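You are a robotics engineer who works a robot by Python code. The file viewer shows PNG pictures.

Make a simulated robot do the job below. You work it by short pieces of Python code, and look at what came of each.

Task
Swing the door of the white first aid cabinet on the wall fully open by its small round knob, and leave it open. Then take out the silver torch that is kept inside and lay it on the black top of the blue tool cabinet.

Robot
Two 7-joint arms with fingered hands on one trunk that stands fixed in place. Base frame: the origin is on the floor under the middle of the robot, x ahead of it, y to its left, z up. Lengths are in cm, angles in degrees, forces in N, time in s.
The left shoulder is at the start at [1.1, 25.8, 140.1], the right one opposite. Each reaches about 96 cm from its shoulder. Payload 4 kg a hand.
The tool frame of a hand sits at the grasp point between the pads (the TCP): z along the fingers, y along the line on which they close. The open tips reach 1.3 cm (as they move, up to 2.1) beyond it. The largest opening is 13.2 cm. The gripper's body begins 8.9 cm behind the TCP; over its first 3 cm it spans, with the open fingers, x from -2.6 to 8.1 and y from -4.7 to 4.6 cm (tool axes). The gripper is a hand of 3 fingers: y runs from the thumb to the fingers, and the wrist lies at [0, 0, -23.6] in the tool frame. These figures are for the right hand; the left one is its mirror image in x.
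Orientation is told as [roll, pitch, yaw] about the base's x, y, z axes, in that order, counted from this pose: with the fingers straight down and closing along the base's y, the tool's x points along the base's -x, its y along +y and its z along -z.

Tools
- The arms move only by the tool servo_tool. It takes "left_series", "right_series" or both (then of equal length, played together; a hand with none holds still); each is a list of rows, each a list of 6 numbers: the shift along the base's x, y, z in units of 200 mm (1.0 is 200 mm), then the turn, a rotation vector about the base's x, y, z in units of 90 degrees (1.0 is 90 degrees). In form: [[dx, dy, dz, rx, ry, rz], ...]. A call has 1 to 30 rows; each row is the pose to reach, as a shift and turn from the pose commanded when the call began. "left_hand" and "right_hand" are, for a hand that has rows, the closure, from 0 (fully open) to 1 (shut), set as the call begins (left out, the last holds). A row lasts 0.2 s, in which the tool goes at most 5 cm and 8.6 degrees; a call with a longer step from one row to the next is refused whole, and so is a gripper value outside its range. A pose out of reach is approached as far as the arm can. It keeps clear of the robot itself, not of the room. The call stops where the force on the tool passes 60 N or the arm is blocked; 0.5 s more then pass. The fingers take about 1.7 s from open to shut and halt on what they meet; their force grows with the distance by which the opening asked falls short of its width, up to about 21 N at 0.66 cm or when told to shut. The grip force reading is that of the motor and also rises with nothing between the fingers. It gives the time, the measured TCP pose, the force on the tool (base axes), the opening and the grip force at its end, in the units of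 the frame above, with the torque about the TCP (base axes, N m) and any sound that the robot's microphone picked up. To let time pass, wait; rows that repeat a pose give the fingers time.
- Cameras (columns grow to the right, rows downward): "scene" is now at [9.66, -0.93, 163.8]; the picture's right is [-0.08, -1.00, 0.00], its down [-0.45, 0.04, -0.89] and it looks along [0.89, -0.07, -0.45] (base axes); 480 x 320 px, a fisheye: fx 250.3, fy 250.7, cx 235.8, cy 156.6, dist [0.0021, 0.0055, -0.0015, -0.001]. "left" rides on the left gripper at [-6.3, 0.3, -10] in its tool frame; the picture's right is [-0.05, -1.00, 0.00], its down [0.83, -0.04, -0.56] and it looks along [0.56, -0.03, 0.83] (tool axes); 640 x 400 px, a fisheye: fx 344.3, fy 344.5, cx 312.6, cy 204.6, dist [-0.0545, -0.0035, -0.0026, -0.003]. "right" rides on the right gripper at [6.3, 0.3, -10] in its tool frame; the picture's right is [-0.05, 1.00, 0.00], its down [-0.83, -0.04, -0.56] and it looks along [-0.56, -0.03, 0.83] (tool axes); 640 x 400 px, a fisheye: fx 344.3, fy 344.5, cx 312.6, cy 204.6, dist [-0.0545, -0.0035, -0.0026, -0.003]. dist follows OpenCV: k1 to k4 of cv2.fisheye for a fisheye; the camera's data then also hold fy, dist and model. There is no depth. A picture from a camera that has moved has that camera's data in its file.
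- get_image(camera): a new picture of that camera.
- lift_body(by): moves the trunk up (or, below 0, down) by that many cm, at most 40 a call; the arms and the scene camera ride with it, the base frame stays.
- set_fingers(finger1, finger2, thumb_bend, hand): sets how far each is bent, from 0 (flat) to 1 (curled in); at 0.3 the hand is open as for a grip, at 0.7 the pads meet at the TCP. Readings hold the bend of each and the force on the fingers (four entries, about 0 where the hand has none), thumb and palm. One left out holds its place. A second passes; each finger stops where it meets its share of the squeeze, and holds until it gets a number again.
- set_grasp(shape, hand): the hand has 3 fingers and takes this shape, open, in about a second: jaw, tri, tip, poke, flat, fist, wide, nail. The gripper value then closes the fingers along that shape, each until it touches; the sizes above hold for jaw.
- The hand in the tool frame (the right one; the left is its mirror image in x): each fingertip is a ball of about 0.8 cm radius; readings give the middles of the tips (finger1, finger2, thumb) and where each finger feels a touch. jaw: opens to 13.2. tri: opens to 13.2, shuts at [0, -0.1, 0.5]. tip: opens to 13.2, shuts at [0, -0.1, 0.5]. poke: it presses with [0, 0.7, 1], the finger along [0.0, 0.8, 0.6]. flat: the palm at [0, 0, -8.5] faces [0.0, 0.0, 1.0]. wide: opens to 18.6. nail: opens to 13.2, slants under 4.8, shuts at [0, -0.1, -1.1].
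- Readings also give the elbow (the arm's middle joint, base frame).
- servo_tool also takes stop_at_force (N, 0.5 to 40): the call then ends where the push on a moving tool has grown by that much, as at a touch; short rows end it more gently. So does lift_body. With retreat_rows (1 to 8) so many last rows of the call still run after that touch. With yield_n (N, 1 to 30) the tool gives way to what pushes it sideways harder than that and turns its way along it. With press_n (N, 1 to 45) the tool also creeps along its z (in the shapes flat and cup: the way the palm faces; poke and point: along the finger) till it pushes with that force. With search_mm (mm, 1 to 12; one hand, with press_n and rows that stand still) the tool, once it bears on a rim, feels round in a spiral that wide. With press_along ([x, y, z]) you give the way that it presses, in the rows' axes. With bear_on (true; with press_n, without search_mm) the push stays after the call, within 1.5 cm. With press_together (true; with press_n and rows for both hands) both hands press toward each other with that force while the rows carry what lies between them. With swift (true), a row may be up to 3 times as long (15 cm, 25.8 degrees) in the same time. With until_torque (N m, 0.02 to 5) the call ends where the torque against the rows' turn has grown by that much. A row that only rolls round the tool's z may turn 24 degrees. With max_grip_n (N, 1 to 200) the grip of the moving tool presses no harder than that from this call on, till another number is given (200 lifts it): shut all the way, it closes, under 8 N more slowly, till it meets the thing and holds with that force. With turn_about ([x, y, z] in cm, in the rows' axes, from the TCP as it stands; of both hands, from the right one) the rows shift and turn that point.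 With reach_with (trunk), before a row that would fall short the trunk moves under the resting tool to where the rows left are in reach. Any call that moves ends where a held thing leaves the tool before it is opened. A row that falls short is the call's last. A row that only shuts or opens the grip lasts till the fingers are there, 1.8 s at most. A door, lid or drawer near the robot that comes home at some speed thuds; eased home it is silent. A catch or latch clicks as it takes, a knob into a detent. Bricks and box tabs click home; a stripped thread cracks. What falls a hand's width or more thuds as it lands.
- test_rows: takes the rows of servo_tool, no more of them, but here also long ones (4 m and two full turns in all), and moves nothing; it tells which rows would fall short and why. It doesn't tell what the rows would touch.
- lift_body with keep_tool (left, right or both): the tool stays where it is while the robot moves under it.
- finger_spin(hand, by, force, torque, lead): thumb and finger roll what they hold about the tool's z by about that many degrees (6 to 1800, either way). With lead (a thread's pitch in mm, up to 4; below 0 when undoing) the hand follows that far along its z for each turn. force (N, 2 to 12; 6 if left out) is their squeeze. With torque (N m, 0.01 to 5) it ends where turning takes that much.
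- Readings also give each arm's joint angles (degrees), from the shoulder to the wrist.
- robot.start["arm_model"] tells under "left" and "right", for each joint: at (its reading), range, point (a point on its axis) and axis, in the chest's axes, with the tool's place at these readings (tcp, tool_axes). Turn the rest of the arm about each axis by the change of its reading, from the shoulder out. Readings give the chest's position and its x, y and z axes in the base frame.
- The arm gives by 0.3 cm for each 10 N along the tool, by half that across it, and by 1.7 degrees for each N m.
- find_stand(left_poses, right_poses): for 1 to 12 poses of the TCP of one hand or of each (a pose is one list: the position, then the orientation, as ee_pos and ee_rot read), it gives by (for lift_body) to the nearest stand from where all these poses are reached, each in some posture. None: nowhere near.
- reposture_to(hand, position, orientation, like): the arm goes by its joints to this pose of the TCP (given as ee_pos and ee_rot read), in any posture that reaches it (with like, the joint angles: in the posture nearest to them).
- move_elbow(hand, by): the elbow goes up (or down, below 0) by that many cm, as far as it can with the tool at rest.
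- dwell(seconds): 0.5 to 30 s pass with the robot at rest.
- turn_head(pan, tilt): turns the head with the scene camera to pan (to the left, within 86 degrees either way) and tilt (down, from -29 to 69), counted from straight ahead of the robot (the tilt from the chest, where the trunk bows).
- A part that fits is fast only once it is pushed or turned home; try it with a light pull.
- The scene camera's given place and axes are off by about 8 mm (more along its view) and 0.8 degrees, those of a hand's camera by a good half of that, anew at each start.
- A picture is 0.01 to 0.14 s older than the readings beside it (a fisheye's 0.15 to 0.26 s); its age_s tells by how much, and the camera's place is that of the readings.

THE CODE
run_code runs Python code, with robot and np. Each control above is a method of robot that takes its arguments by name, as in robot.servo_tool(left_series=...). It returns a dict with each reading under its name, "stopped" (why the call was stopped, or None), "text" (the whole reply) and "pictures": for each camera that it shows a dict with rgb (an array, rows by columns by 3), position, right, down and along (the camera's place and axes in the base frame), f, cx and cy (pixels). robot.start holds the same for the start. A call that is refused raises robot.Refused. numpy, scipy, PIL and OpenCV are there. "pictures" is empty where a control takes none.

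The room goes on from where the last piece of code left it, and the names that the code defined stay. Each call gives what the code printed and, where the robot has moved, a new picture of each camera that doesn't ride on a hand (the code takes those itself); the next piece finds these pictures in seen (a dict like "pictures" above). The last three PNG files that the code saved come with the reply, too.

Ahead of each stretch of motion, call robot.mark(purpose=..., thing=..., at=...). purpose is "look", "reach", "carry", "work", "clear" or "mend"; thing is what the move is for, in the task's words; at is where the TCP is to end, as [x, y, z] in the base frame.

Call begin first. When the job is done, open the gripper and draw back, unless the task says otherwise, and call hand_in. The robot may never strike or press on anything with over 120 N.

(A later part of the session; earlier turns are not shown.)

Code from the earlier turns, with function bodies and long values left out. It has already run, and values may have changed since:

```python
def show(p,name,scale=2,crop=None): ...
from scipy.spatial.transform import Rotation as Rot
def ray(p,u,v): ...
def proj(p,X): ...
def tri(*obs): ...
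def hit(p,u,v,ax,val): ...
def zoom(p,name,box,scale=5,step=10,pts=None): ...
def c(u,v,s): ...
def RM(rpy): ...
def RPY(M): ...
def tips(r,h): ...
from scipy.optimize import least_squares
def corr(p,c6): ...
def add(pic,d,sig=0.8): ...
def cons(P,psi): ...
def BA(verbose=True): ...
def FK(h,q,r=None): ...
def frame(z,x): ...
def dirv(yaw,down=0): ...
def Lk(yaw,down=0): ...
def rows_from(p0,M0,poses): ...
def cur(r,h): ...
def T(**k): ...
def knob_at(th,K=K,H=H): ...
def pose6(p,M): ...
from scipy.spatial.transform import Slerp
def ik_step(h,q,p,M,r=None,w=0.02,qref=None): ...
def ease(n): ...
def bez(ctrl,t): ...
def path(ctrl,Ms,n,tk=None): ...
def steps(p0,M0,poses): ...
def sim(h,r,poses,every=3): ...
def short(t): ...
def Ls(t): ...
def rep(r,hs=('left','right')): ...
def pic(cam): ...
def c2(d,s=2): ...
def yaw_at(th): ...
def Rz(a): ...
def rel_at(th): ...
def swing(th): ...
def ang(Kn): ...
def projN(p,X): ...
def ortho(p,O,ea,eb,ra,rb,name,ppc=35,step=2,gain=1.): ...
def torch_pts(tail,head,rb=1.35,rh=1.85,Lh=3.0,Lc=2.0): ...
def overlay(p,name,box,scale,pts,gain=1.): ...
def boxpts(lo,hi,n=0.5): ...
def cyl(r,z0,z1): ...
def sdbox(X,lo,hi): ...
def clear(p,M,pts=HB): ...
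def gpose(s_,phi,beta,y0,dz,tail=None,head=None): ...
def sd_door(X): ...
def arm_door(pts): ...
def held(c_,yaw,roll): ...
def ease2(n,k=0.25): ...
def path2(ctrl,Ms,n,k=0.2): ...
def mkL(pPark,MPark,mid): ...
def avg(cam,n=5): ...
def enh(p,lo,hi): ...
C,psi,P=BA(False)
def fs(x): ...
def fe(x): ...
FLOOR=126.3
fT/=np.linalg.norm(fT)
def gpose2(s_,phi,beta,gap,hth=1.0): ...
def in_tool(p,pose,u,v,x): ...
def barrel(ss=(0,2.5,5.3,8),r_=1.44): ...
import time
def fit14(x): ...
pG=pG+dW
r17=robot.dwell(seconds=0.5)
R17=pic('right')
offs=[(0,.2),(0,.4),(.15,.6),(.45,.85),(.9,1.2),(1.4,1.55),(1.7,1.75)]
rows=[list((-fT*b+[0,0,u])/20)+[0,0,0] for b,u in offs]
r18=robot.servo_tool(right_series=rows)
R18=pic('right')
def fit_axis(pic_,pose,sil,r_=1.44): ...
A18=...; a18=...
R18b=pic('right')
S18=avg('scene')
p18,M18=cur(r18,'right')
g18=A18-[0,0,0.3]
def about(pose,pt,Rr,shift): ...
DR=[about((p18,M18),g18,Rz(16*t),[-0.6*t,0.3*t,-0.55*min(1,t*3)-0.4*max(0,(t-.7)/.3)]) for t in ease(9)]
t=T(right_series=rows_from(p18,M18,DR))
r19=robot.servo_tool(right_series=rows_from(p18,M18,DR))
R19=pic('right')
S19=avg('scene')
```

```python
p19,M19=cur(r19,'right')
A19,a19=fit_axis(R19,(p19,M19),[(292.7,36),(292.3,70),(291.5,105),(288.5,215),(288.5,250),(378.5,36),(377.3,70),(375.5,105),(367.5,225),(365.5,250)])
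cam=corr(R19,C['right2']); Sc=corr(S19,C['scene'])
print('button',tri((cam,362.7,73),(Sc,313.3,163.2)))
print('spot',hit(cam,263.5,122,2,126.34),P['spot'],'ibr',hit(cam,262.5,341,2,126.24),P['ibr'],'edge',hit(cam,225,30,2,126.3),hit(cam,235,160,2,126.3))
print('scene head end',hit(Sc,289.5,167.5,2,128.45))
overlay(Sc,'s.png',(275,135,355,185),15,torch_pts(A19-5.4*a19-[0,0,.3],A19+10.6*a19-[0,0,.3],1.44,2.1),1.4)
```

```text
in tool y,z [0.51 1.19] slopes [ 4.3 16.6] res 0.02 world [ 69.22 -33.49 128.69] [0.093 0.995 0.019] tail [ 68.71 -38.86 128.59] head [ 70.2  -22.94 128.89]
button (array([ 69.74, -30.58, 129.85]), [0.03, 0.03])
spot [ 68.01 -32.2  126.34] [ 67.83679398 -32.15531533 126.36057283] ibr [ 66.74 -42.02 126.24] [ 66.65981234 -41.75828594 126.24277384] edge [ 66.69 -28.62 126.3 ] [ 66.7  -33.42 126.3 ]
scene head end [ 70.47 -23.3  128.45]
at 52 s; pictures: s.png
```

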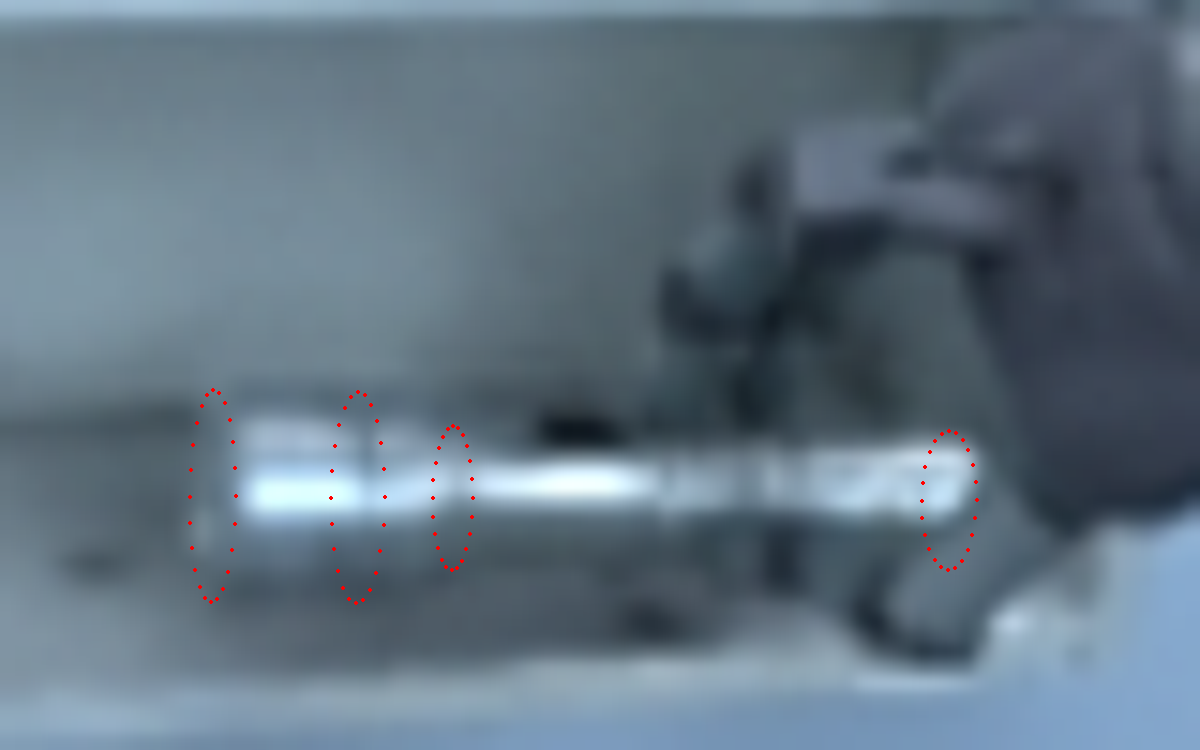

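```python
rows=[[dx/20,0,dz/20,0,0,0] for dx,dz in((-.25,-.03),(-.5,-.12),(-.55,-.3),(-.55,-.45),(-.55,-.6),(-.55,-.75))]
robot.mark(purpose='mend',thing='silver torch',at=[float(v) for v in p19+[-.55,0,-.5]])
r20=robot.servo_tool(right_series=rows,stop_at_force=2.5)
rep(r20,('right',)); print(tips(r20,'right'))
R20=pic('right'); zoom(enh(R20,40,200),'r.png',(160,0,500,350),3,10)
```

```text
t 52.7 stopped stopped in row 3 (right hand): the force on the tool changed by as much as was asked; the commanded pose now lies on the row's line, as far along as the tool got
time: 52.7
right_ee_pos: [67.66, -33.92, 129.29]
right_ee_rot: [40.1, 11.1, -81.4]
right_contact_force: [-0.7, -0.1, 0.1]
right_moment: [0.06, 0.03, 0.01]
right_grip_width: 1.37
right_grasp_force: 10.6
right_shape: fingers
right_bend: [0.63, 0.61, 0.69]
right_finger forces: [4.4, 6.0, 0.0, 0.0, 10.4, 0.0]
right_fingertips: [[1.16, 1.84, 0.71], [-1.22, 2.07, 0.82], [-0.01, -0.79, 0.34]]
right_touch: [[0.97, 1.62, 1.47], [-1.16, 1.58, 0.94], [-0.54, -0.7, 1.22]]
right_joint angles: [55.6, 49.6, -26.6, 83.2, -114.1, 78.6, -170.4]
right_elbow: [21.25, -50.75, 129.34]
right joints allow a turn about the tool's z of: [360.0, 0.0]
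trunk travel left (down, up): [-42.8, 3.3]
chest position: [-2.45, 0.14, 140.35]
chest axes: [[1.0, 0.0, -0.0062], [0.0, 1.0, -0.0003], [0.0062, 0.0003, 1.0]]
head pan, tilt: [-4.8, 26.6]
stopped in row 3 (right hand): the force on the tool changed by as much as was asked; the commanded pose now lies on the row's line, as far along as the tool got
[[ 69.35208536 -32.63787528 130.14340691]
 [ 69.94717509 -34.92237368 129.74801431]
 [ 67.25837689 -33.84094481 128.53352849]]
at 53 s; pictures: scene, r.png
```

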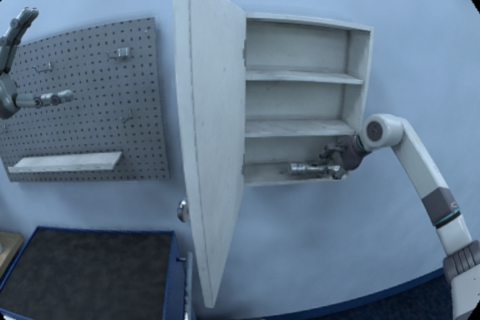

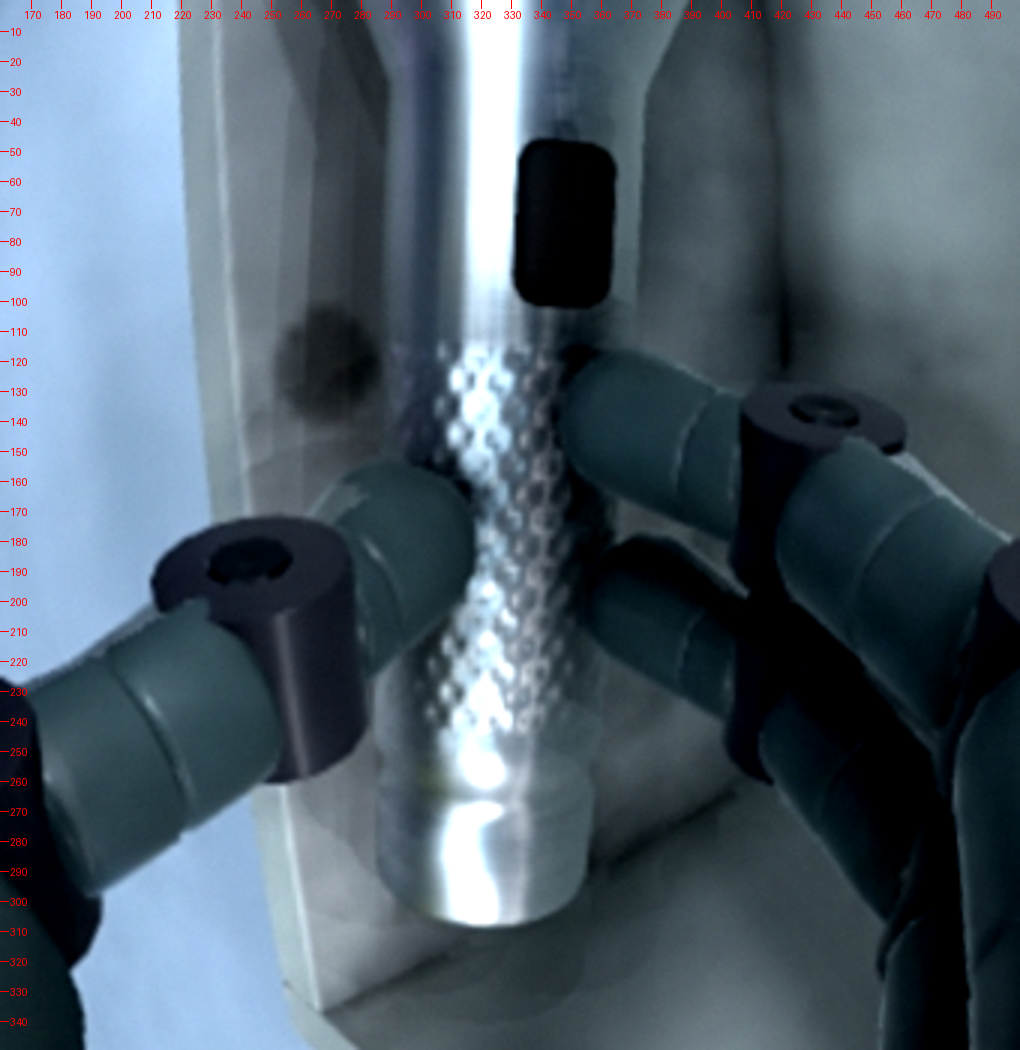

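```python
p20,M20=cur(r20,'right')
A20,a20=fit_axis(R20,(p20,M20),[(289,36),(288,70),(287,105),(284.5,235),(284.5,250),(374.5,36),(372.5,70),(370.5,100),(360,228),(358.5,245)],1.44)
A20,a20=fit_axis(R20,(p20,M20),[(289,36),(288,70),(287,105),(284.5,235),(284.5,250),(374.5,36),(372.5,70),(370.5,100),(360,228),(358.5,245)],1.485)
S20=avg('scene'); Sc=corr(S20,C['scene']); cam=corr(R20,C['right2'])
zoom(S20,'s.png',(275,140,360,190),15)
```

```text
in tool y,z [0.51 1.71] slopes [ 4.7 12.6] res 0.013 world [ 69.1  -33.51 128.33] [0.053 0.996 0.074] tail [ 68.82 -38.89 127.93] head [ 69.66 -22.95 129.11]
in tool y,z [0.53 2.09] slopes [ 4.7 12.6] res 0.014 world [ 69.36 -33.42 128.05] [0.053 0.996 0.074] tail [ 69.07 -38.8  127.66] head [ 69.92 -22.86 128.84]
at 53 s; pictures: s.png
```

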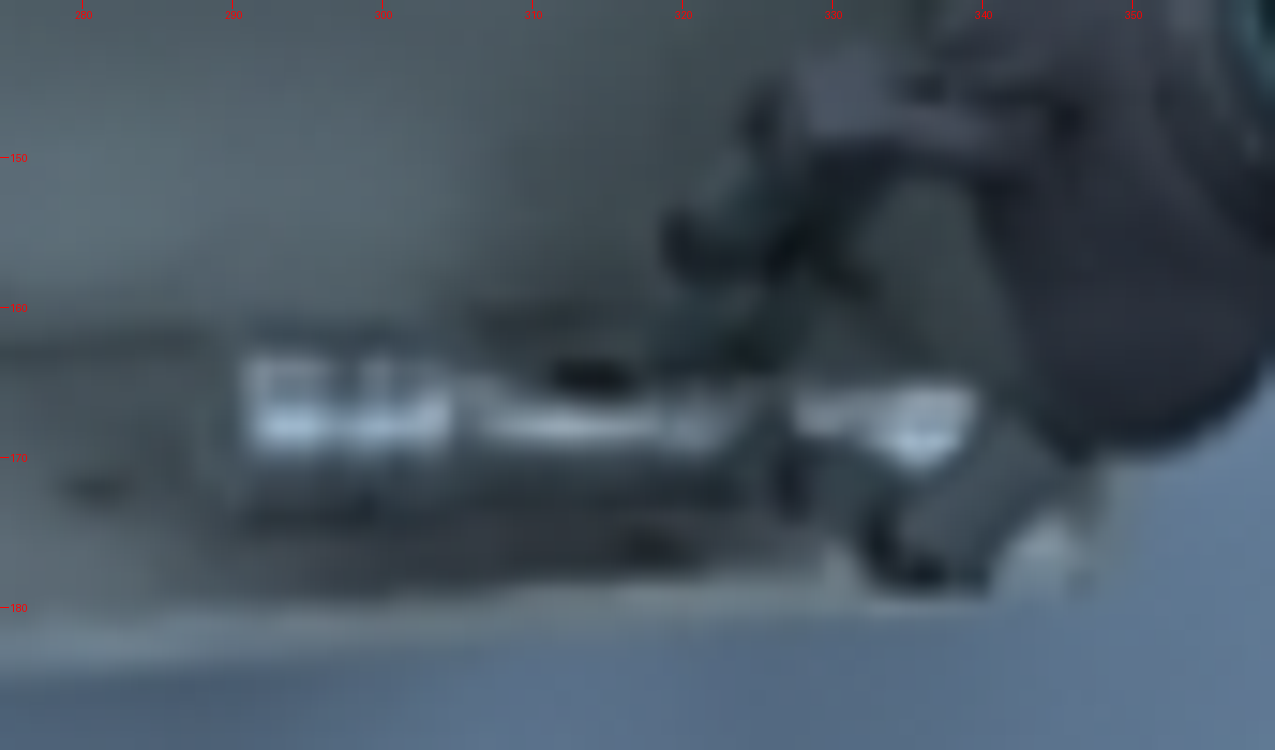

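```python
robot.mark(purpose='mend',thing='silver torch',at=[float(v) for v in p20])
r21=robot.set_fingers(hand='right',finger1=0.47,finger2=0.47)
rep(r21,('right',)); print(tips(r21,'right'))
R21=pic('right'); zoom(enh(R21,40,200),'r.png',(160,0,500,350),3,10)
S21=avg('scene'); zoom(S21,'s.png',(275,140,360,190),15)
```

```text
t 53.9 stopped None
time: 53.9
right_ee_pos: [67.63, -33.87, 129.29]
right_ee_rot: [40.1, 11.0, -81.5]
right_contact_force: [-0.1, 0.2, -0.7]
right_mean force: [-0.01, 0.13, -0.08]
right_moment: [-0.01, 0.01, 0.0]
right_grip_width: 4.09
right_grasp_force: 0.1
right_shape: fingers
right_bend: [0.47, 0.47, 0.7]
right_finger forces: [0.1, 0.0, 0.0, 0.0, 0.0, 0.0]
right_fingertips: [[1.18, 4.53, 0.47], [-1.14, 4.62, 0.42], [0.03, -0.88, 0.55]]
right_joint angles: [55.5, 49.7, -26.6, 83.4, -114.2, 78.6, -170.3]
right_elbow: [21.25, -50.75, 129.34]
trunk travel left (down, up): [-42.8, 3.3]
chest position: [-2.47, 0.14, 140.35]
chest axes: [[1.0, 0.0, -0.006], [0.0, 1.0, -0.0003], [0.006, 0.0003, 1.0]]
head pan, tilt: [-4.8, 26.6]
[[ 71.25738962 -32.65027946 132.02651719]
 [ 71.63295506 -34.91538172 131.67828974]
 [ 67.28243496 -33.70164466 128.32633251]]
at 54 s; pictures: scene, r.png, s.png
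```

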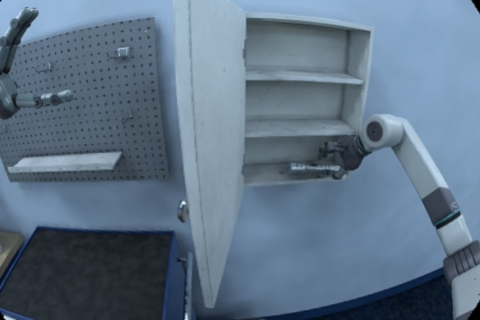

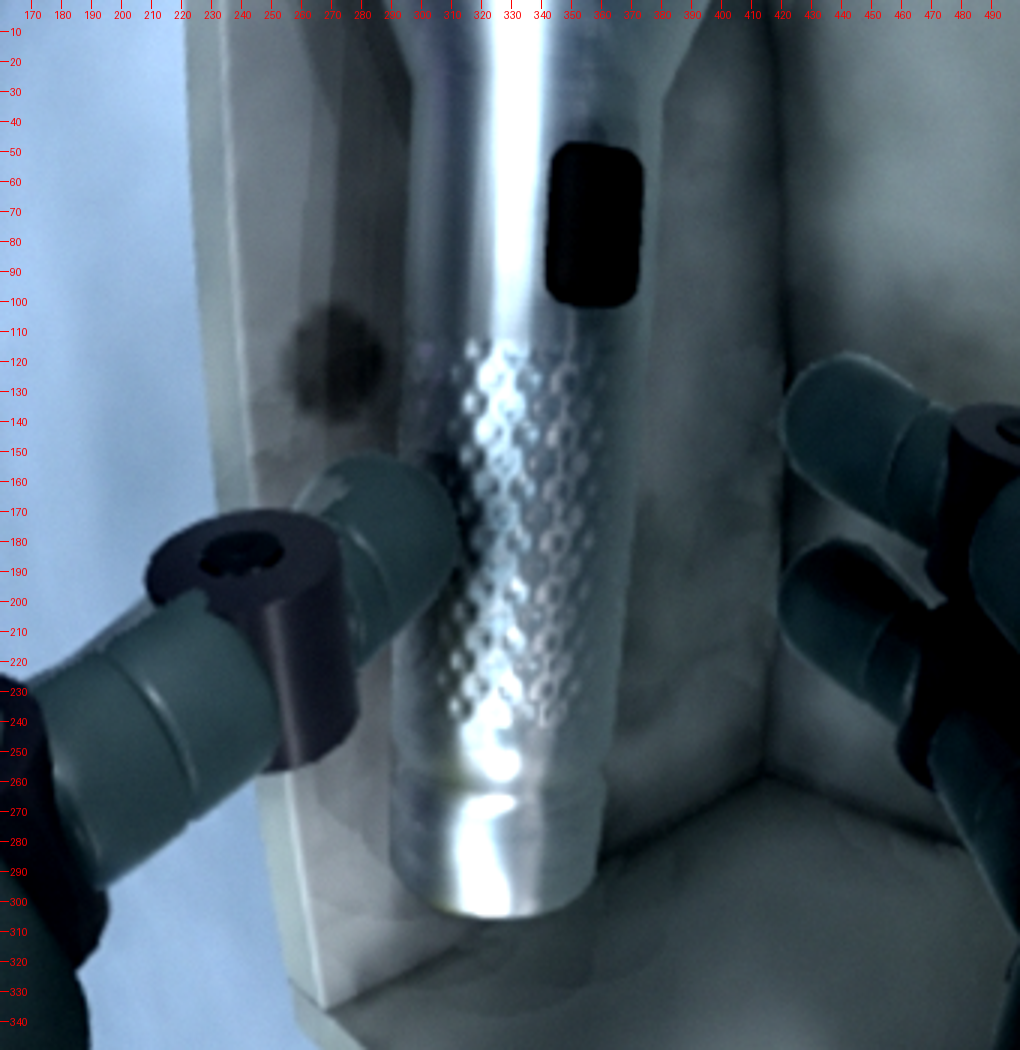

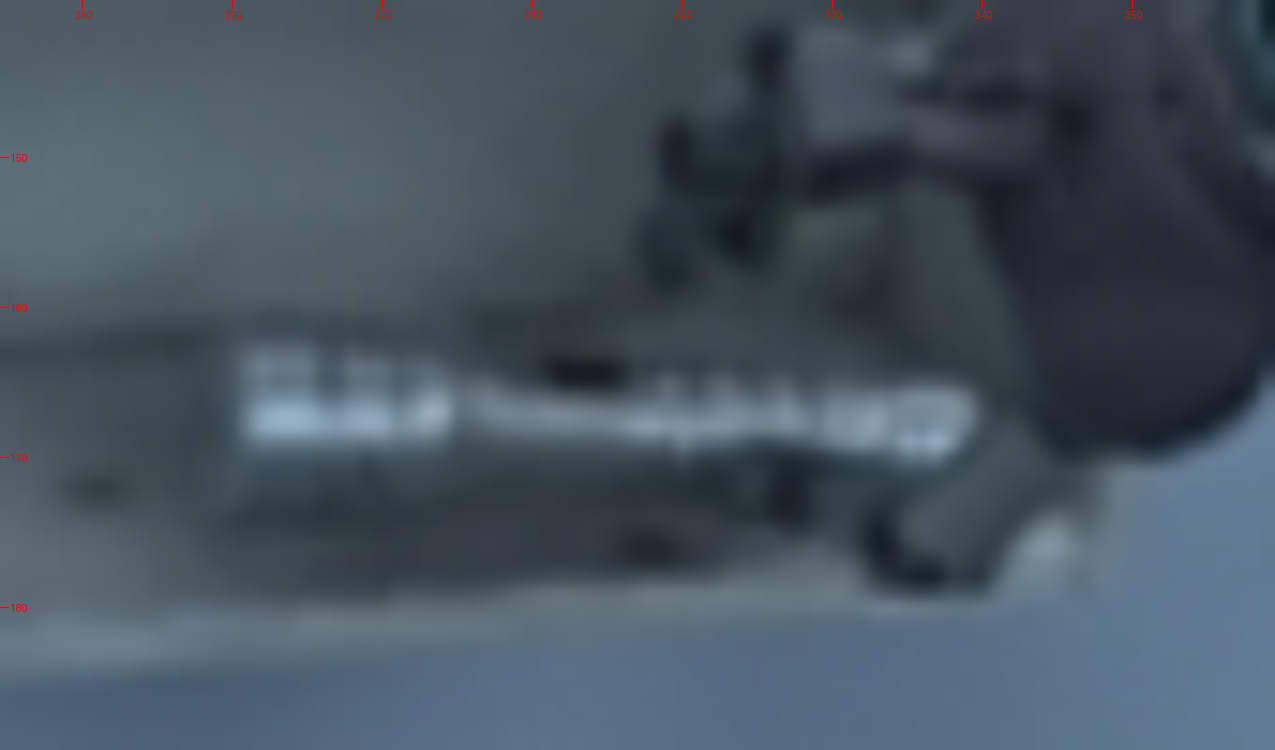

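```python
p21,M21=cur(r21,'right'); cam=corr(R21,C['right2'])
sp=hit(cam,271,120.5,2,126.34); print('spot',sp,P['spot'],'ibr',hit(cam,268,335,2,126.24),'edge',hit(cam,234.5,30,2,126.3),hit(cam,243,160,2,126.3))
sil=[(296.7,36),(295.3,70),(294,105),(292,145),(289.5,225),(289,250),(380,38),(378,70),(375.5,105),(371,165),(366,220),(363.3,245)]
def f(x):
    A=np.array([x[0],-38.8,127.76]);B=np.array([x[1],-23.3,128.62]);a=(B-A)/np.linalg.norm(B-A);out=[]
    for u,v in sil:
        o_,d=ray(cam,u,v);n=np.cross(a,d);n/=np.linalg.norm(n); out.append(abs((A-o_)@n)-x[2])
    return out
o=least_squares(f,[69,70.3,1.47]); print(o.x.round(2),o.fun.round(2))
tail=np.array([o.x[0],-38.8,127.76]);head=np.array([o.x[1],-23.3,128.62]); RB=o.x[2]
aT=(head-tail)/np.linalg.norm(head-tail); fT=np.cross(aT,[0,0,1]);fT/=np.linalg.norm(fT)
def s_of(u,v):
    o_,d=ray(cam,u,v); ts=np.linspace(5,25,2000); X=o_+ts[:,None]*d; rel=X-tail; dist=np.linalg.norm(np.cross(rel,aT),axis=1)
    i=np.argmax(dist<RB) if (dist<RB).any() else np.argmin(dist); return round(float(rel[i]@aT),2), round(float(np.degrees(np.arctan2(rel[i]@fT,rel[i]@np.cross(fT,aT)))))
print('button',s_of(358,47),s_of(356,102),s_of(342,75),s_of(373,75),'cone start',s_of(296.7,27),s_of(380,33),'tail',s_of(324,305))
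ft=np.array(r21['right_fingertips']); ft[2]=[0,-0.93,0.48]
for beta in(-5,0,5):
  for phi in(58,60,62,64,66):
    p,M,c_=gpose2(7.8,phi,beta,0.15,1.0); cl=clear(p,M); print(beta,phi,p.round(2),cl['shelf'],cl['shelf2'],cl['side'],'torch in tool',(M.T@(c_-p)).round(2),short(T(right_series=rows_from(p21,M21,[(p,M)])))[:60])
```

```text
spot [ 67.88 -32.14 126.34] [ 67.83679398 -32.15531533 126.36057283] ibr [ 66.65 -41.72 126.24] edge [ 66.6  -28.62 126.3 ] [ 66.57 -33.43 126.3 ]
[68.9  70.15  1.48] [ 0.   -0.01 -0.01  0.    0.01  0.01  0.01 -0.01 -0.02 -0.01  0.01  0.02]
button (9.22, -17) (7.38, -15) (8.23, -36) (8.34, 13) cone start (10.01, -126) (9.98, 41) tail (-0.28, -39)
-5 58 [ 67.84 -30.91 128.2 ] 1.0 8.73 8.45 torch in tool [0.09 1.43 0.9 ] every row is in reach
-5 60 [ 67.87 -30.91 128.18] 0.65 7.9 8.42 torch in tool [0.08 1.44 0.82] every row is in reach
-5 62 [ 67.9  -30.91 128.16] 0.23 7.05 8.39 torch in tool [0.07 1.45 0.74] every row is in reach
-5 64 [ 67.93 -30.91 128.14] -0.01 6.19 8.36 torch in tool [0.06 1.46 0.65] every row is in reach
-5 66 [ 67.96 -30.91 128.12] -0.37 5.31 8.33 torch in tool [0.06 1.47 0.57] every row is in reach
0 58 [ 67.83 -30.95 128.2 ] 1.1 8.92 7.63 torch in tool [0.05 1.43 0.91] every row is in reach
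0 60 [ 67.87 -30.95 128.18] 0.71 8.1 7.59 torch in tool [0.05 1.44 0.82] every row is in reach
0 62 [ 67.9  -30.95 128.16] 0.4 7.26 7.54 torch in tool [0.05 1.45 0.74] every row is in reach
0 64 [ 67.93 -30.95 128.14] -0.03 6.4 7.49 torch in tool [0.05 1.46 0.66] every row is in reach
0 66 [ 67.95 -30.96 128.12] -0.26 5.53 7.44 torch in tool [0.05 1.47 0.57] every row is in reach
5 58 [ 67.83 -30.99 128.19] 1.18 9.12 6.68 torch in tool [0.01 1.43 0.91] every row is in reach
5 60 [ 67.86 -30.99 128.18] 0.82 8.3 6.56 torch in tool [0.02 1.44 0.83] every row is in reach
5 62 [ 67.89 -31.   128.16] 0.42 7.46 6.43 torch in tool [0.03 1.45 0.74] every row is in reach
5 64 [ 67.92 -31.   128.13] 0.14 6.61 6.34 torch in tool [0.03 1.46 0.66] every row is in reach
5 66 [ 67.95 -31.   128.11] -0.21 5.74 6.2 torch in tool [0.04 1.47 0.58] every row is in reach
at 54 s; pictures: scene
```

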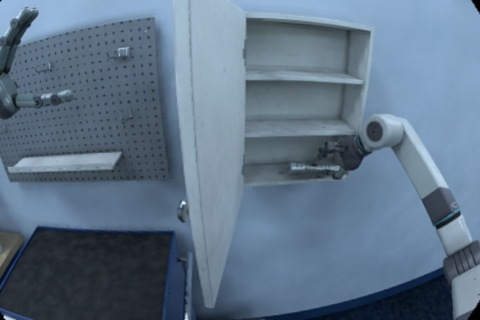

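```python
def gpose3(s_,phi,beta,gap,hth):
    _,M,c_=gpose(s_,phi,beta,0,0)
    dz=c_[2]-(FLOOR+hth); th=c_-fT*(np.sqrt((RB+.82)**2-dz**2)+gap)-[0,0,dz]
    return th-M@ft[2],M,c_
pG,MG,cG=gpose3(7.9,62,0,0.2,1.0); print(pG,RPY(MG),clear(pG,MG),MG.T@(cG-pG))
th0=p21+M21@ft[2]; th1=pG+MG@ft[2]; sl=Slerp([0,1],Rot.from_matrix([M21,MG]))
RG=[]
for t in ease(9):
    M=sl(min(t,1)).as_matrix(); th=bez([th0,th0+[-.9,.5,-.1],th1+[-.7,-.3,.15],th1],t); RG.append((th-M@ft[2],M))
def axd(X): return np.linalg.norm(np.cross(X-tail,aT))-RB-0.82
for p,M in RG: print(clear(p,M)['shelf'],[round(axd(p+M@x),2) for x in ft],round((p+M@ft[2])[2]-FLOOR,2))
t=T(right_series=rows_from(p21,M21,RG)); print(t); assert 'every row' in t
robot.mark(purpose='mend',thing='silver torch',at=[float(v) for v in pG])
r22=robot.servo_tool(right_series=rows_from(p21,M21,RG),stop_at_force=3.5)
rep(r22,('right',)); print(tips(r22,'right'),th1)
R22=pic('right'); cam=corr(R22,C['right2'])
overlay(cam,'r.png',(180,0,580,350),3,np.vstack([barrel((0,4,7.9,10),RB),np.array([P['spot'],P['ibr']]),tips(r22,'right')]),1.3)
```

```text
[ 67.81736094 -30.84689407 128.15911056] [ 28.           3.16549969 -94.60613532] {'shelf': 0.44, 'shelf2': 7.33, 'side': 7.65, 'floor': 9.91, 'back': 9.63} [0.04949065 1.53340523 0.77630966]
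2.07 [np.float64(1.91), np.float64(1.97), np.float64(-0.02)] 2.02
2.1 [np.float64(1.69), np.float64(1.75), np.float64(0.18)] 1.95
2.06 [np.float64(1.41), np.float64(1.48), np.float64(0.37)] 1.82
1.89 [np.float64(1.1), np.float64(1.18), np.float64(0.49)] 1.64
1.68 [np.float64(0.82), np.float64(0.92), np.float64(0.54)] 1.44
1.38 [np.float64(0.64), np.float64(0.76), np.float64(0.5)] 1.25
1.01 [np.float64(0.6), np.float64(0.71), np.float64(0.4)] 1.12
0.64 [np.float64(0.65), np.float64(0.75), np.float64(0.28)] 1.03
0.44 [np.float64(0.72), np.float64(0.81), np.float64(0.18)] 1.0
every row is in reach
t 56.2 stopped None
time: 56.2
right_ee_pos: [67.77, -30.82, 128.08]
right_ee_rot: [27.5, 2.9, -94.4]
right_contact_force: [-0.3, 0.2, 0.0]
right_moment: [-0.01, 0.01, 0.01]
right_grip_width: 4.13
right_grasp_force: 0.1
right_shape: fingers
right_bend: [0.47, 0.47, 0.7]
right_finger forces: [0.0, 0.0, 0.0, 0.1, 0.1, 0.0]
right_fingertips: [[1.22, 4.6, 0.6], [-1.14, 4.62, 0.42], [0.03, -0.88, 0.55]]
right_joint angles: [67.5, 41.3, -37.2, 78.9, -127.0, 94.4, -156.0]
right_elbow: [26.79, -46.8, 132.38]
right joints allow a turn about the tool's z of: [350.0, -20.0]
trunk travel left (down, up): [-42.8, 3.3]
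chest position: [-2.43, 0.18, 140.35]
chest axes: [[1.0, 0.0, -0.0063], [0.0, 1.0, -0.0006], [0.0063, 0.0006, 1.0]]
head pan, tilt: [-4.8, 26.6]
[[ 72.20175569 -30.01973953 129.73152193]
 [ 71.95509323 -32.37327495 129.78080322]
 [ 67.25071364 -30.70461928 127.18846819]] [ 67.22730583 -30.75168899 127.3       ]
at 56 s; pictures: scene, r.png
```

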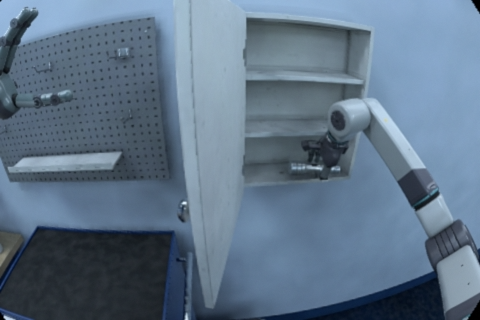

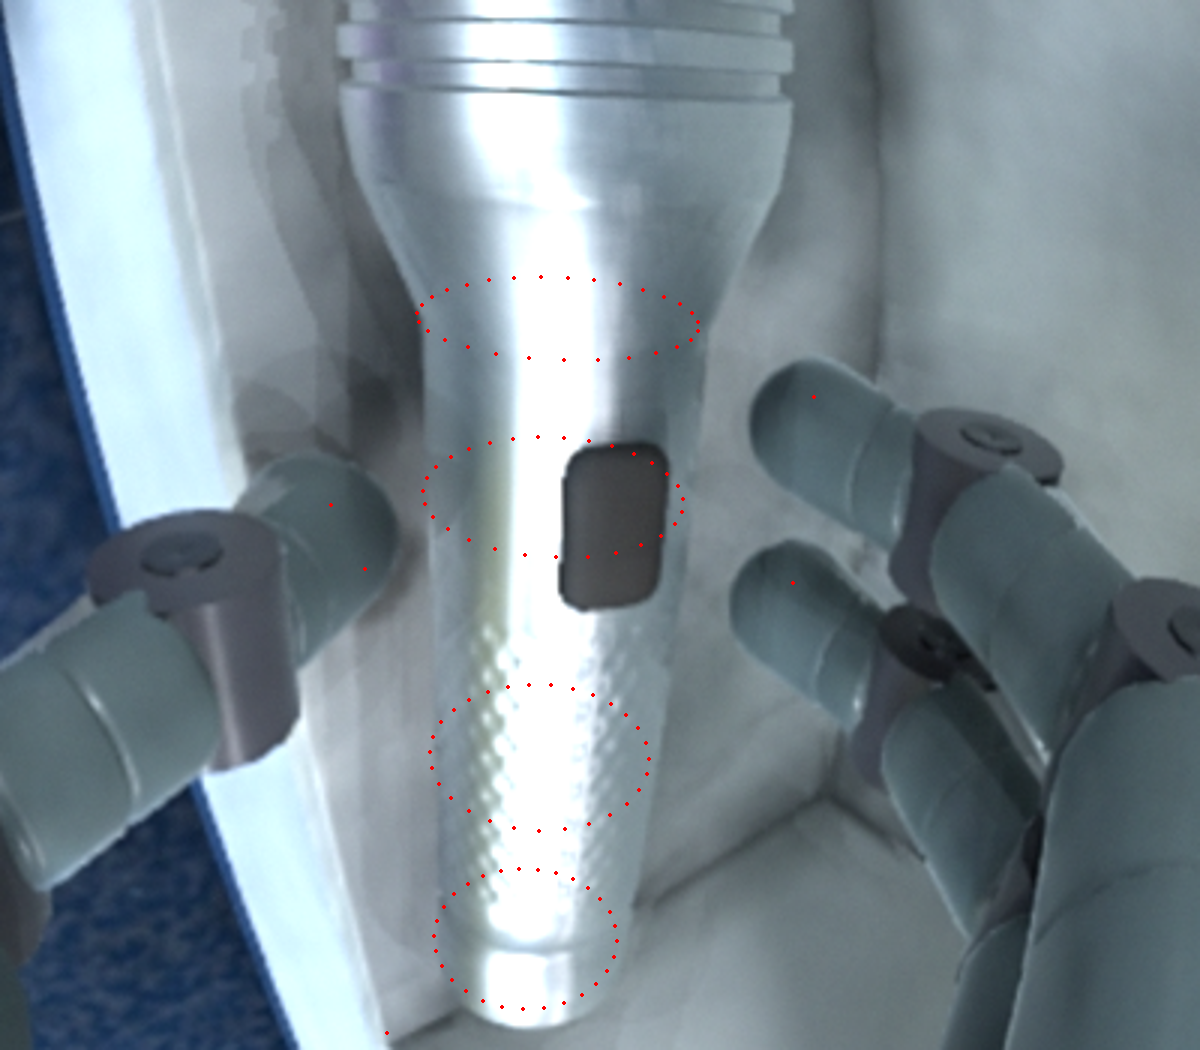

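```python
robot.mark(purpose='mend',thing='silver torch',at=[float(v) for v in pG])
r23=robot.set_fingers(hand='right',finger1=0.7,finger2=0.7,thumb_bend=0.75)
rep(r23,('right',)); print(tips(r23,'right'))
R23=pic('right'); zoom(enh(R23,40,240),'r.png',(200,0,560,360),3,10)
```

```text
t 57.5 stopped None
time: 57.5
right_ee_pos: [67.69, -30.94, 128.51]
right_ee_rot: [28.2, 3.0, -94.5]
right_contact_force: [-1.4, -0.8, 5.7]
right_mean force: [0.35, -0.33, 2.7]
right_moment: [0.0, -0.17, 0.01]
right_grip_width: 2.63
right_grasp_force: 7.5
right_shape: fingers
right_bend: [0.52, 0.52, 0.71]
right_finger forces: [3.3, 4.0, 0.1, 0.1, 7.0, 0.0]
right_fingertips: [[1.21, 3.67, 0.93], [-1.21, 3.71, 0.98], [-0.07, -0.23, 0.2]]
right_touch: [[1.11, 3.12, 1.09], [-1.24, 3.12, 1.27], [0.01, 0.42, 0.42]]
right_joint angles: [67.5, 41.4, -37.1, 79.0, -127.0, 94.2, -156.0]
right_elbow: [26.74, -46.73, 132.71]
trunk travel left (down, up): [-42.8, 3.3]
chest position: [-2.72, 0.19, 140.4]
chest axes: [[1.0, -0.0001, -0.0054], [0.0001, 1.0, -0.0008], [0.0054, 0.0008, 1.0]]
head pan, tilt: [-4.8, 26.6]
[[ 71.44358025 -30.07135206 129.48672211]
 [ 71.31277094 -32.48389247 129.33494044]
 [ 67.57782932 -30.98633309 128.22177963]]
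at 57 s; pictures: scene, r.png
```

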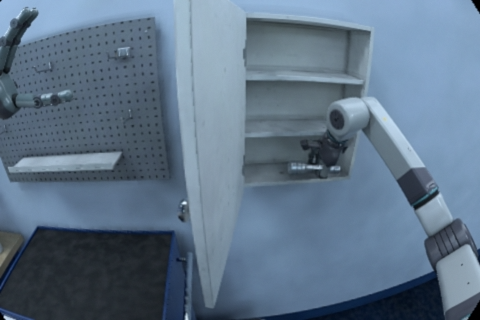

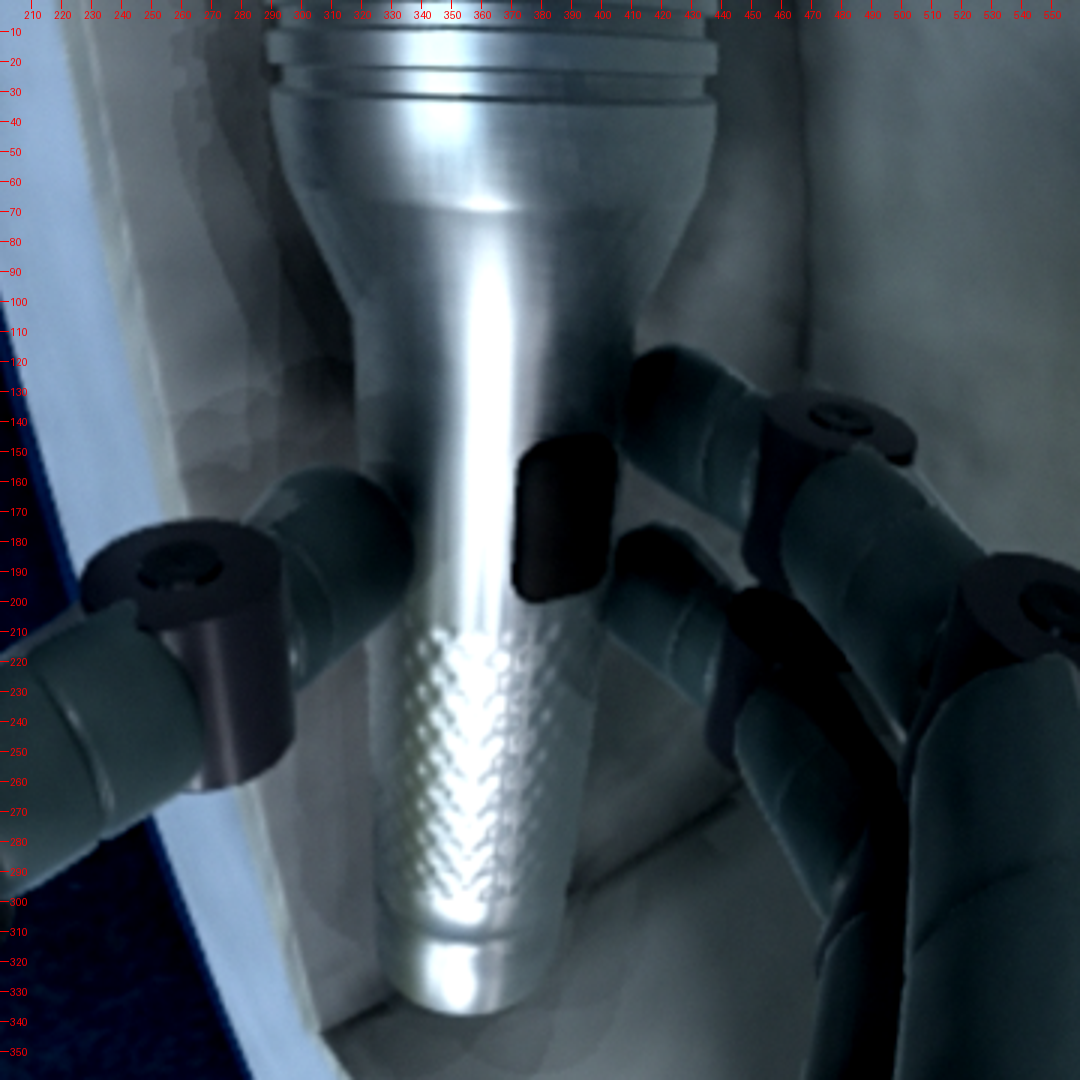

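```python
robot.mark(purpose='mend',thing='silver torch',at=[float(v) for v in pG])
r24=robot.set_fingers(hand='right',finger1=0.5,finger2=0.5,thumb_bend=0.695)
print(r24['right_ee_pos'],r24['right_contact_force'],r24['right_finger forces'],r24['right_fingertips']); print(tips(r24,'right'))
R24=pic('right'); zoom(enh(R24,40,240),'a.png',(200,0,560,360),3,10)
r25=robot.set_fingers(hand='right',finger1=0.7,finger2=0.7)
rep(r25,('right',)); print(tips(r25,'right'))
R25=pic('right'); zoom(enh(R25,40,240),'r.png',(200,0,560,360),3,10)
```

```text
[67.75, -30.81, 128.14] [-0.6, 1.0, -0.2] [0.0, 0.2, 0.0, 0.1, 0.1, 0.0] [[1.18, 3.95, 0.91], [-1.22, 3.85, 0.93], [-0.01, -0.64, 0.31]]
[[ 71.74630029 -29.99849501 129.23272304]
 [ 71.47954813 -32.37791742 129.03883575]
 [ 67.33039511 -30.75596547 127.56832526]]
t 59.8 stopped None
time: 59.8
right_ee_pos: [67.68, -30.85, 128.34]
right_ee_rot: [27.8, 3.0, -94.4]
right_contact_force: [-0.1, 0.9, 2.3]
right_mean force: [0.26, -0.17, 2.47]
right_moment: [0.06, 0.02, 0.03]
right_grip_width: 2.67
right_grasp_force: 15.4
right_shape: fingers
right_bend: [0.54, 0.55, 0.7]
right_finger forces: [7.6, 8.2, 0.0, 0.0, 15.6, 0.0]
right_fingertips: [[1.22, 3.27, 0.9], [-1.27, 3.21, 0.96], [-0.05, -0.84, 0.53]]
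right_touch: [[1.17, 2.57, 0.87], [-1.22, 2.66, 0.75], [0.01, -0.22, 0.6]]
right_joint angles: [67.5, 41.3, -37.2, 78.8, -127.0, 94.3, -156.1]
right_elbow: [26.83, -46.83, 132.64]
trunk travel left (down, up): [-42.8, 3.3]
chest position: [-2.5, 0.03, 140.36]
chest axes: [[1.0, 0.0, -0.0058], [0.0, 1.0, -0.0007], [0.0058, 0.0007, 1.0]]
head pan, tilt: [-4.8, 26.6]
[[ 71.07310756 -29.9274197  129.13181229]
 [ 70.85764673 -32.4005239  128.92054879]
 [ 67.18522306 -30.81683498 127.47796992]]
at 60 s; pictures: scene, a.png, r.png
```

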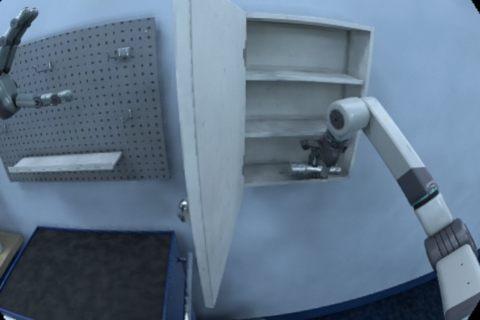

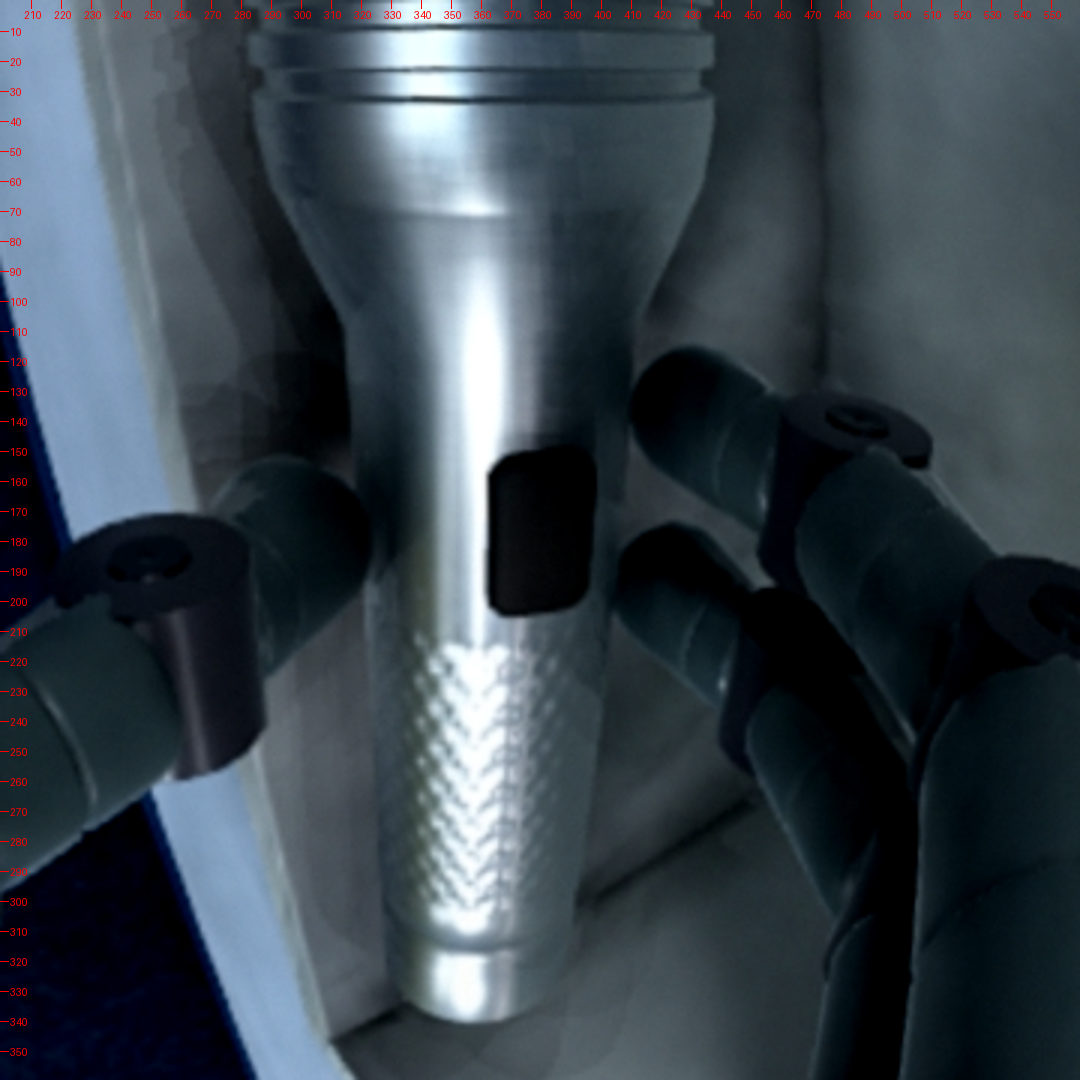

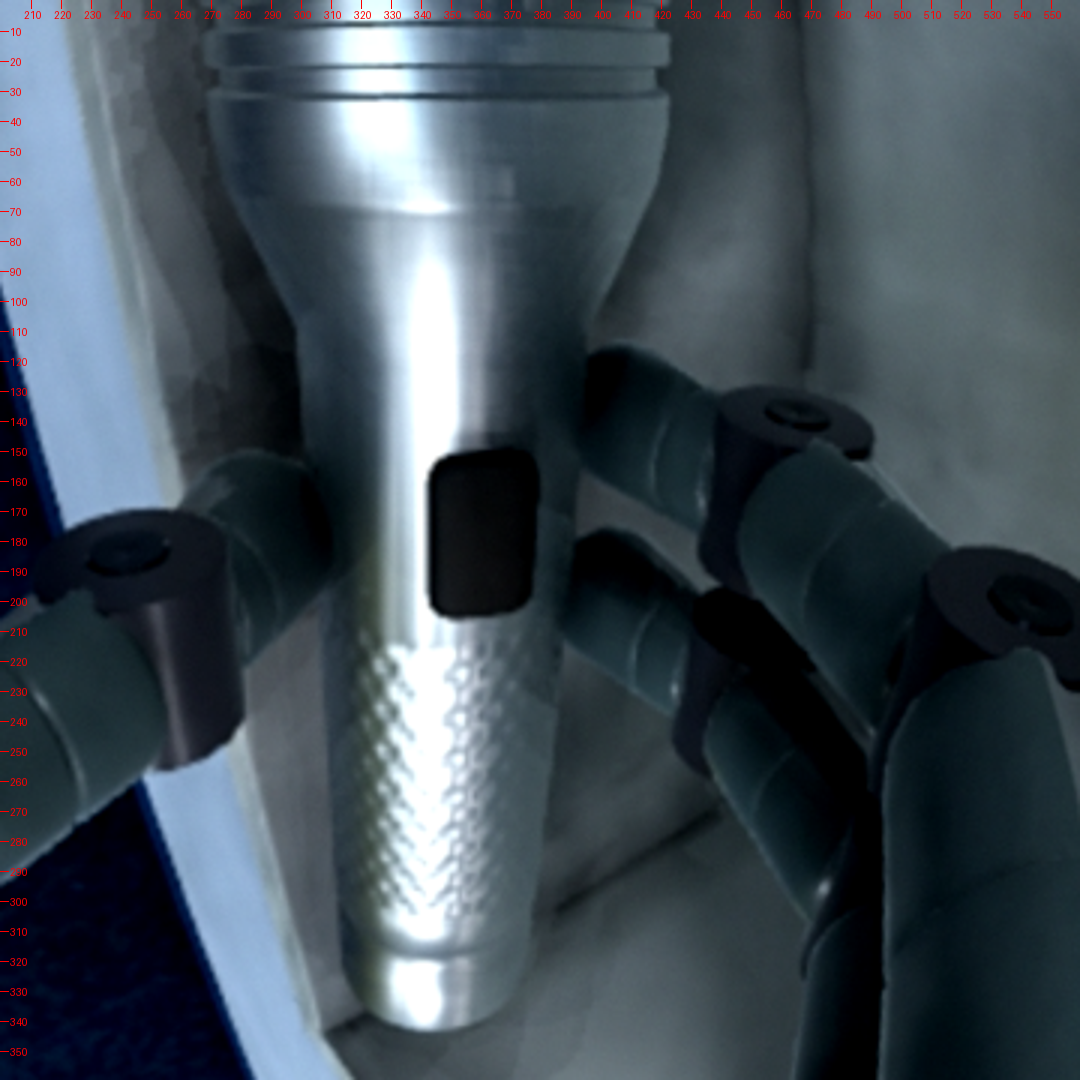

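```python
offs=[(.03,.2),(.2,.5),(.5,.9),(.85,1.3),(1.05,1.55)]
rows=[list((-fT*b+[0,0,u])/20)+[0,0,0] for b,u in offs]
robot.mark(purpose='carry',thing='silver torch',at=[float(v) for v in pG-fT*1.05+[0,0,1.55]])
r26=robot.servo_tool(right_series=rows)
rep(r26,('right',))
R26=pic('right'); zoom(enh(R26,40,240),'r.png',(200,0,560,360),3,10)
S26=avg('scene',3); zoom(S26,'s.png',(275,130,360,190),13)
```

```text
t 61.1 stopped None
time: 61.1
right_ee_pos: [66.77, -30.68, 129.63]
right_ee_rot: [27.7, 2.9, -94.5]
right_contact_force: [-0.6, 0.5, -2.7]
right_moment: [-0.02, 0.06, 0.03]
right_grip_width: 2.68
right_grasp_force: 14.9
right_shape: fingers
right_bend: [0.54, 0.54, 0.7]
right_finger forces: [6.8, 7.7, 0.1, 0.0, 15.1, 0.0]
right_fingertips: [[1.26, 3.26, 0.96], [-1.27, 3.21, 0.96], [-0.05, -0.84, 0.53]]
right_touch: [[1.08, 2.73, 0.84], [-1.21, 2.65, 0.79], [-0.03, -0.22, 0.46]]
right_joint angles: [68.4, 42.1, -37.0, 80.6, -126.1, 96.3, -155.2]
right_elbow: [26.78, -47.12, 132.88]
right joints allow a turn about the tool's z of: [340.0, -20.0]
trunk travel left (down, up): [-42.8, 3.3]
chest position: [-2.52, 0.07, 140.41]
chest axes: [[1.0, 0.0, -0.0064], [0.0, 1.0, -0.0005], [0.0064, 0.0005, 1.0]]
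head pan, tilt: [-4.8, 26.6]
at 61 s; pictures: scene, r.png, s.png
```

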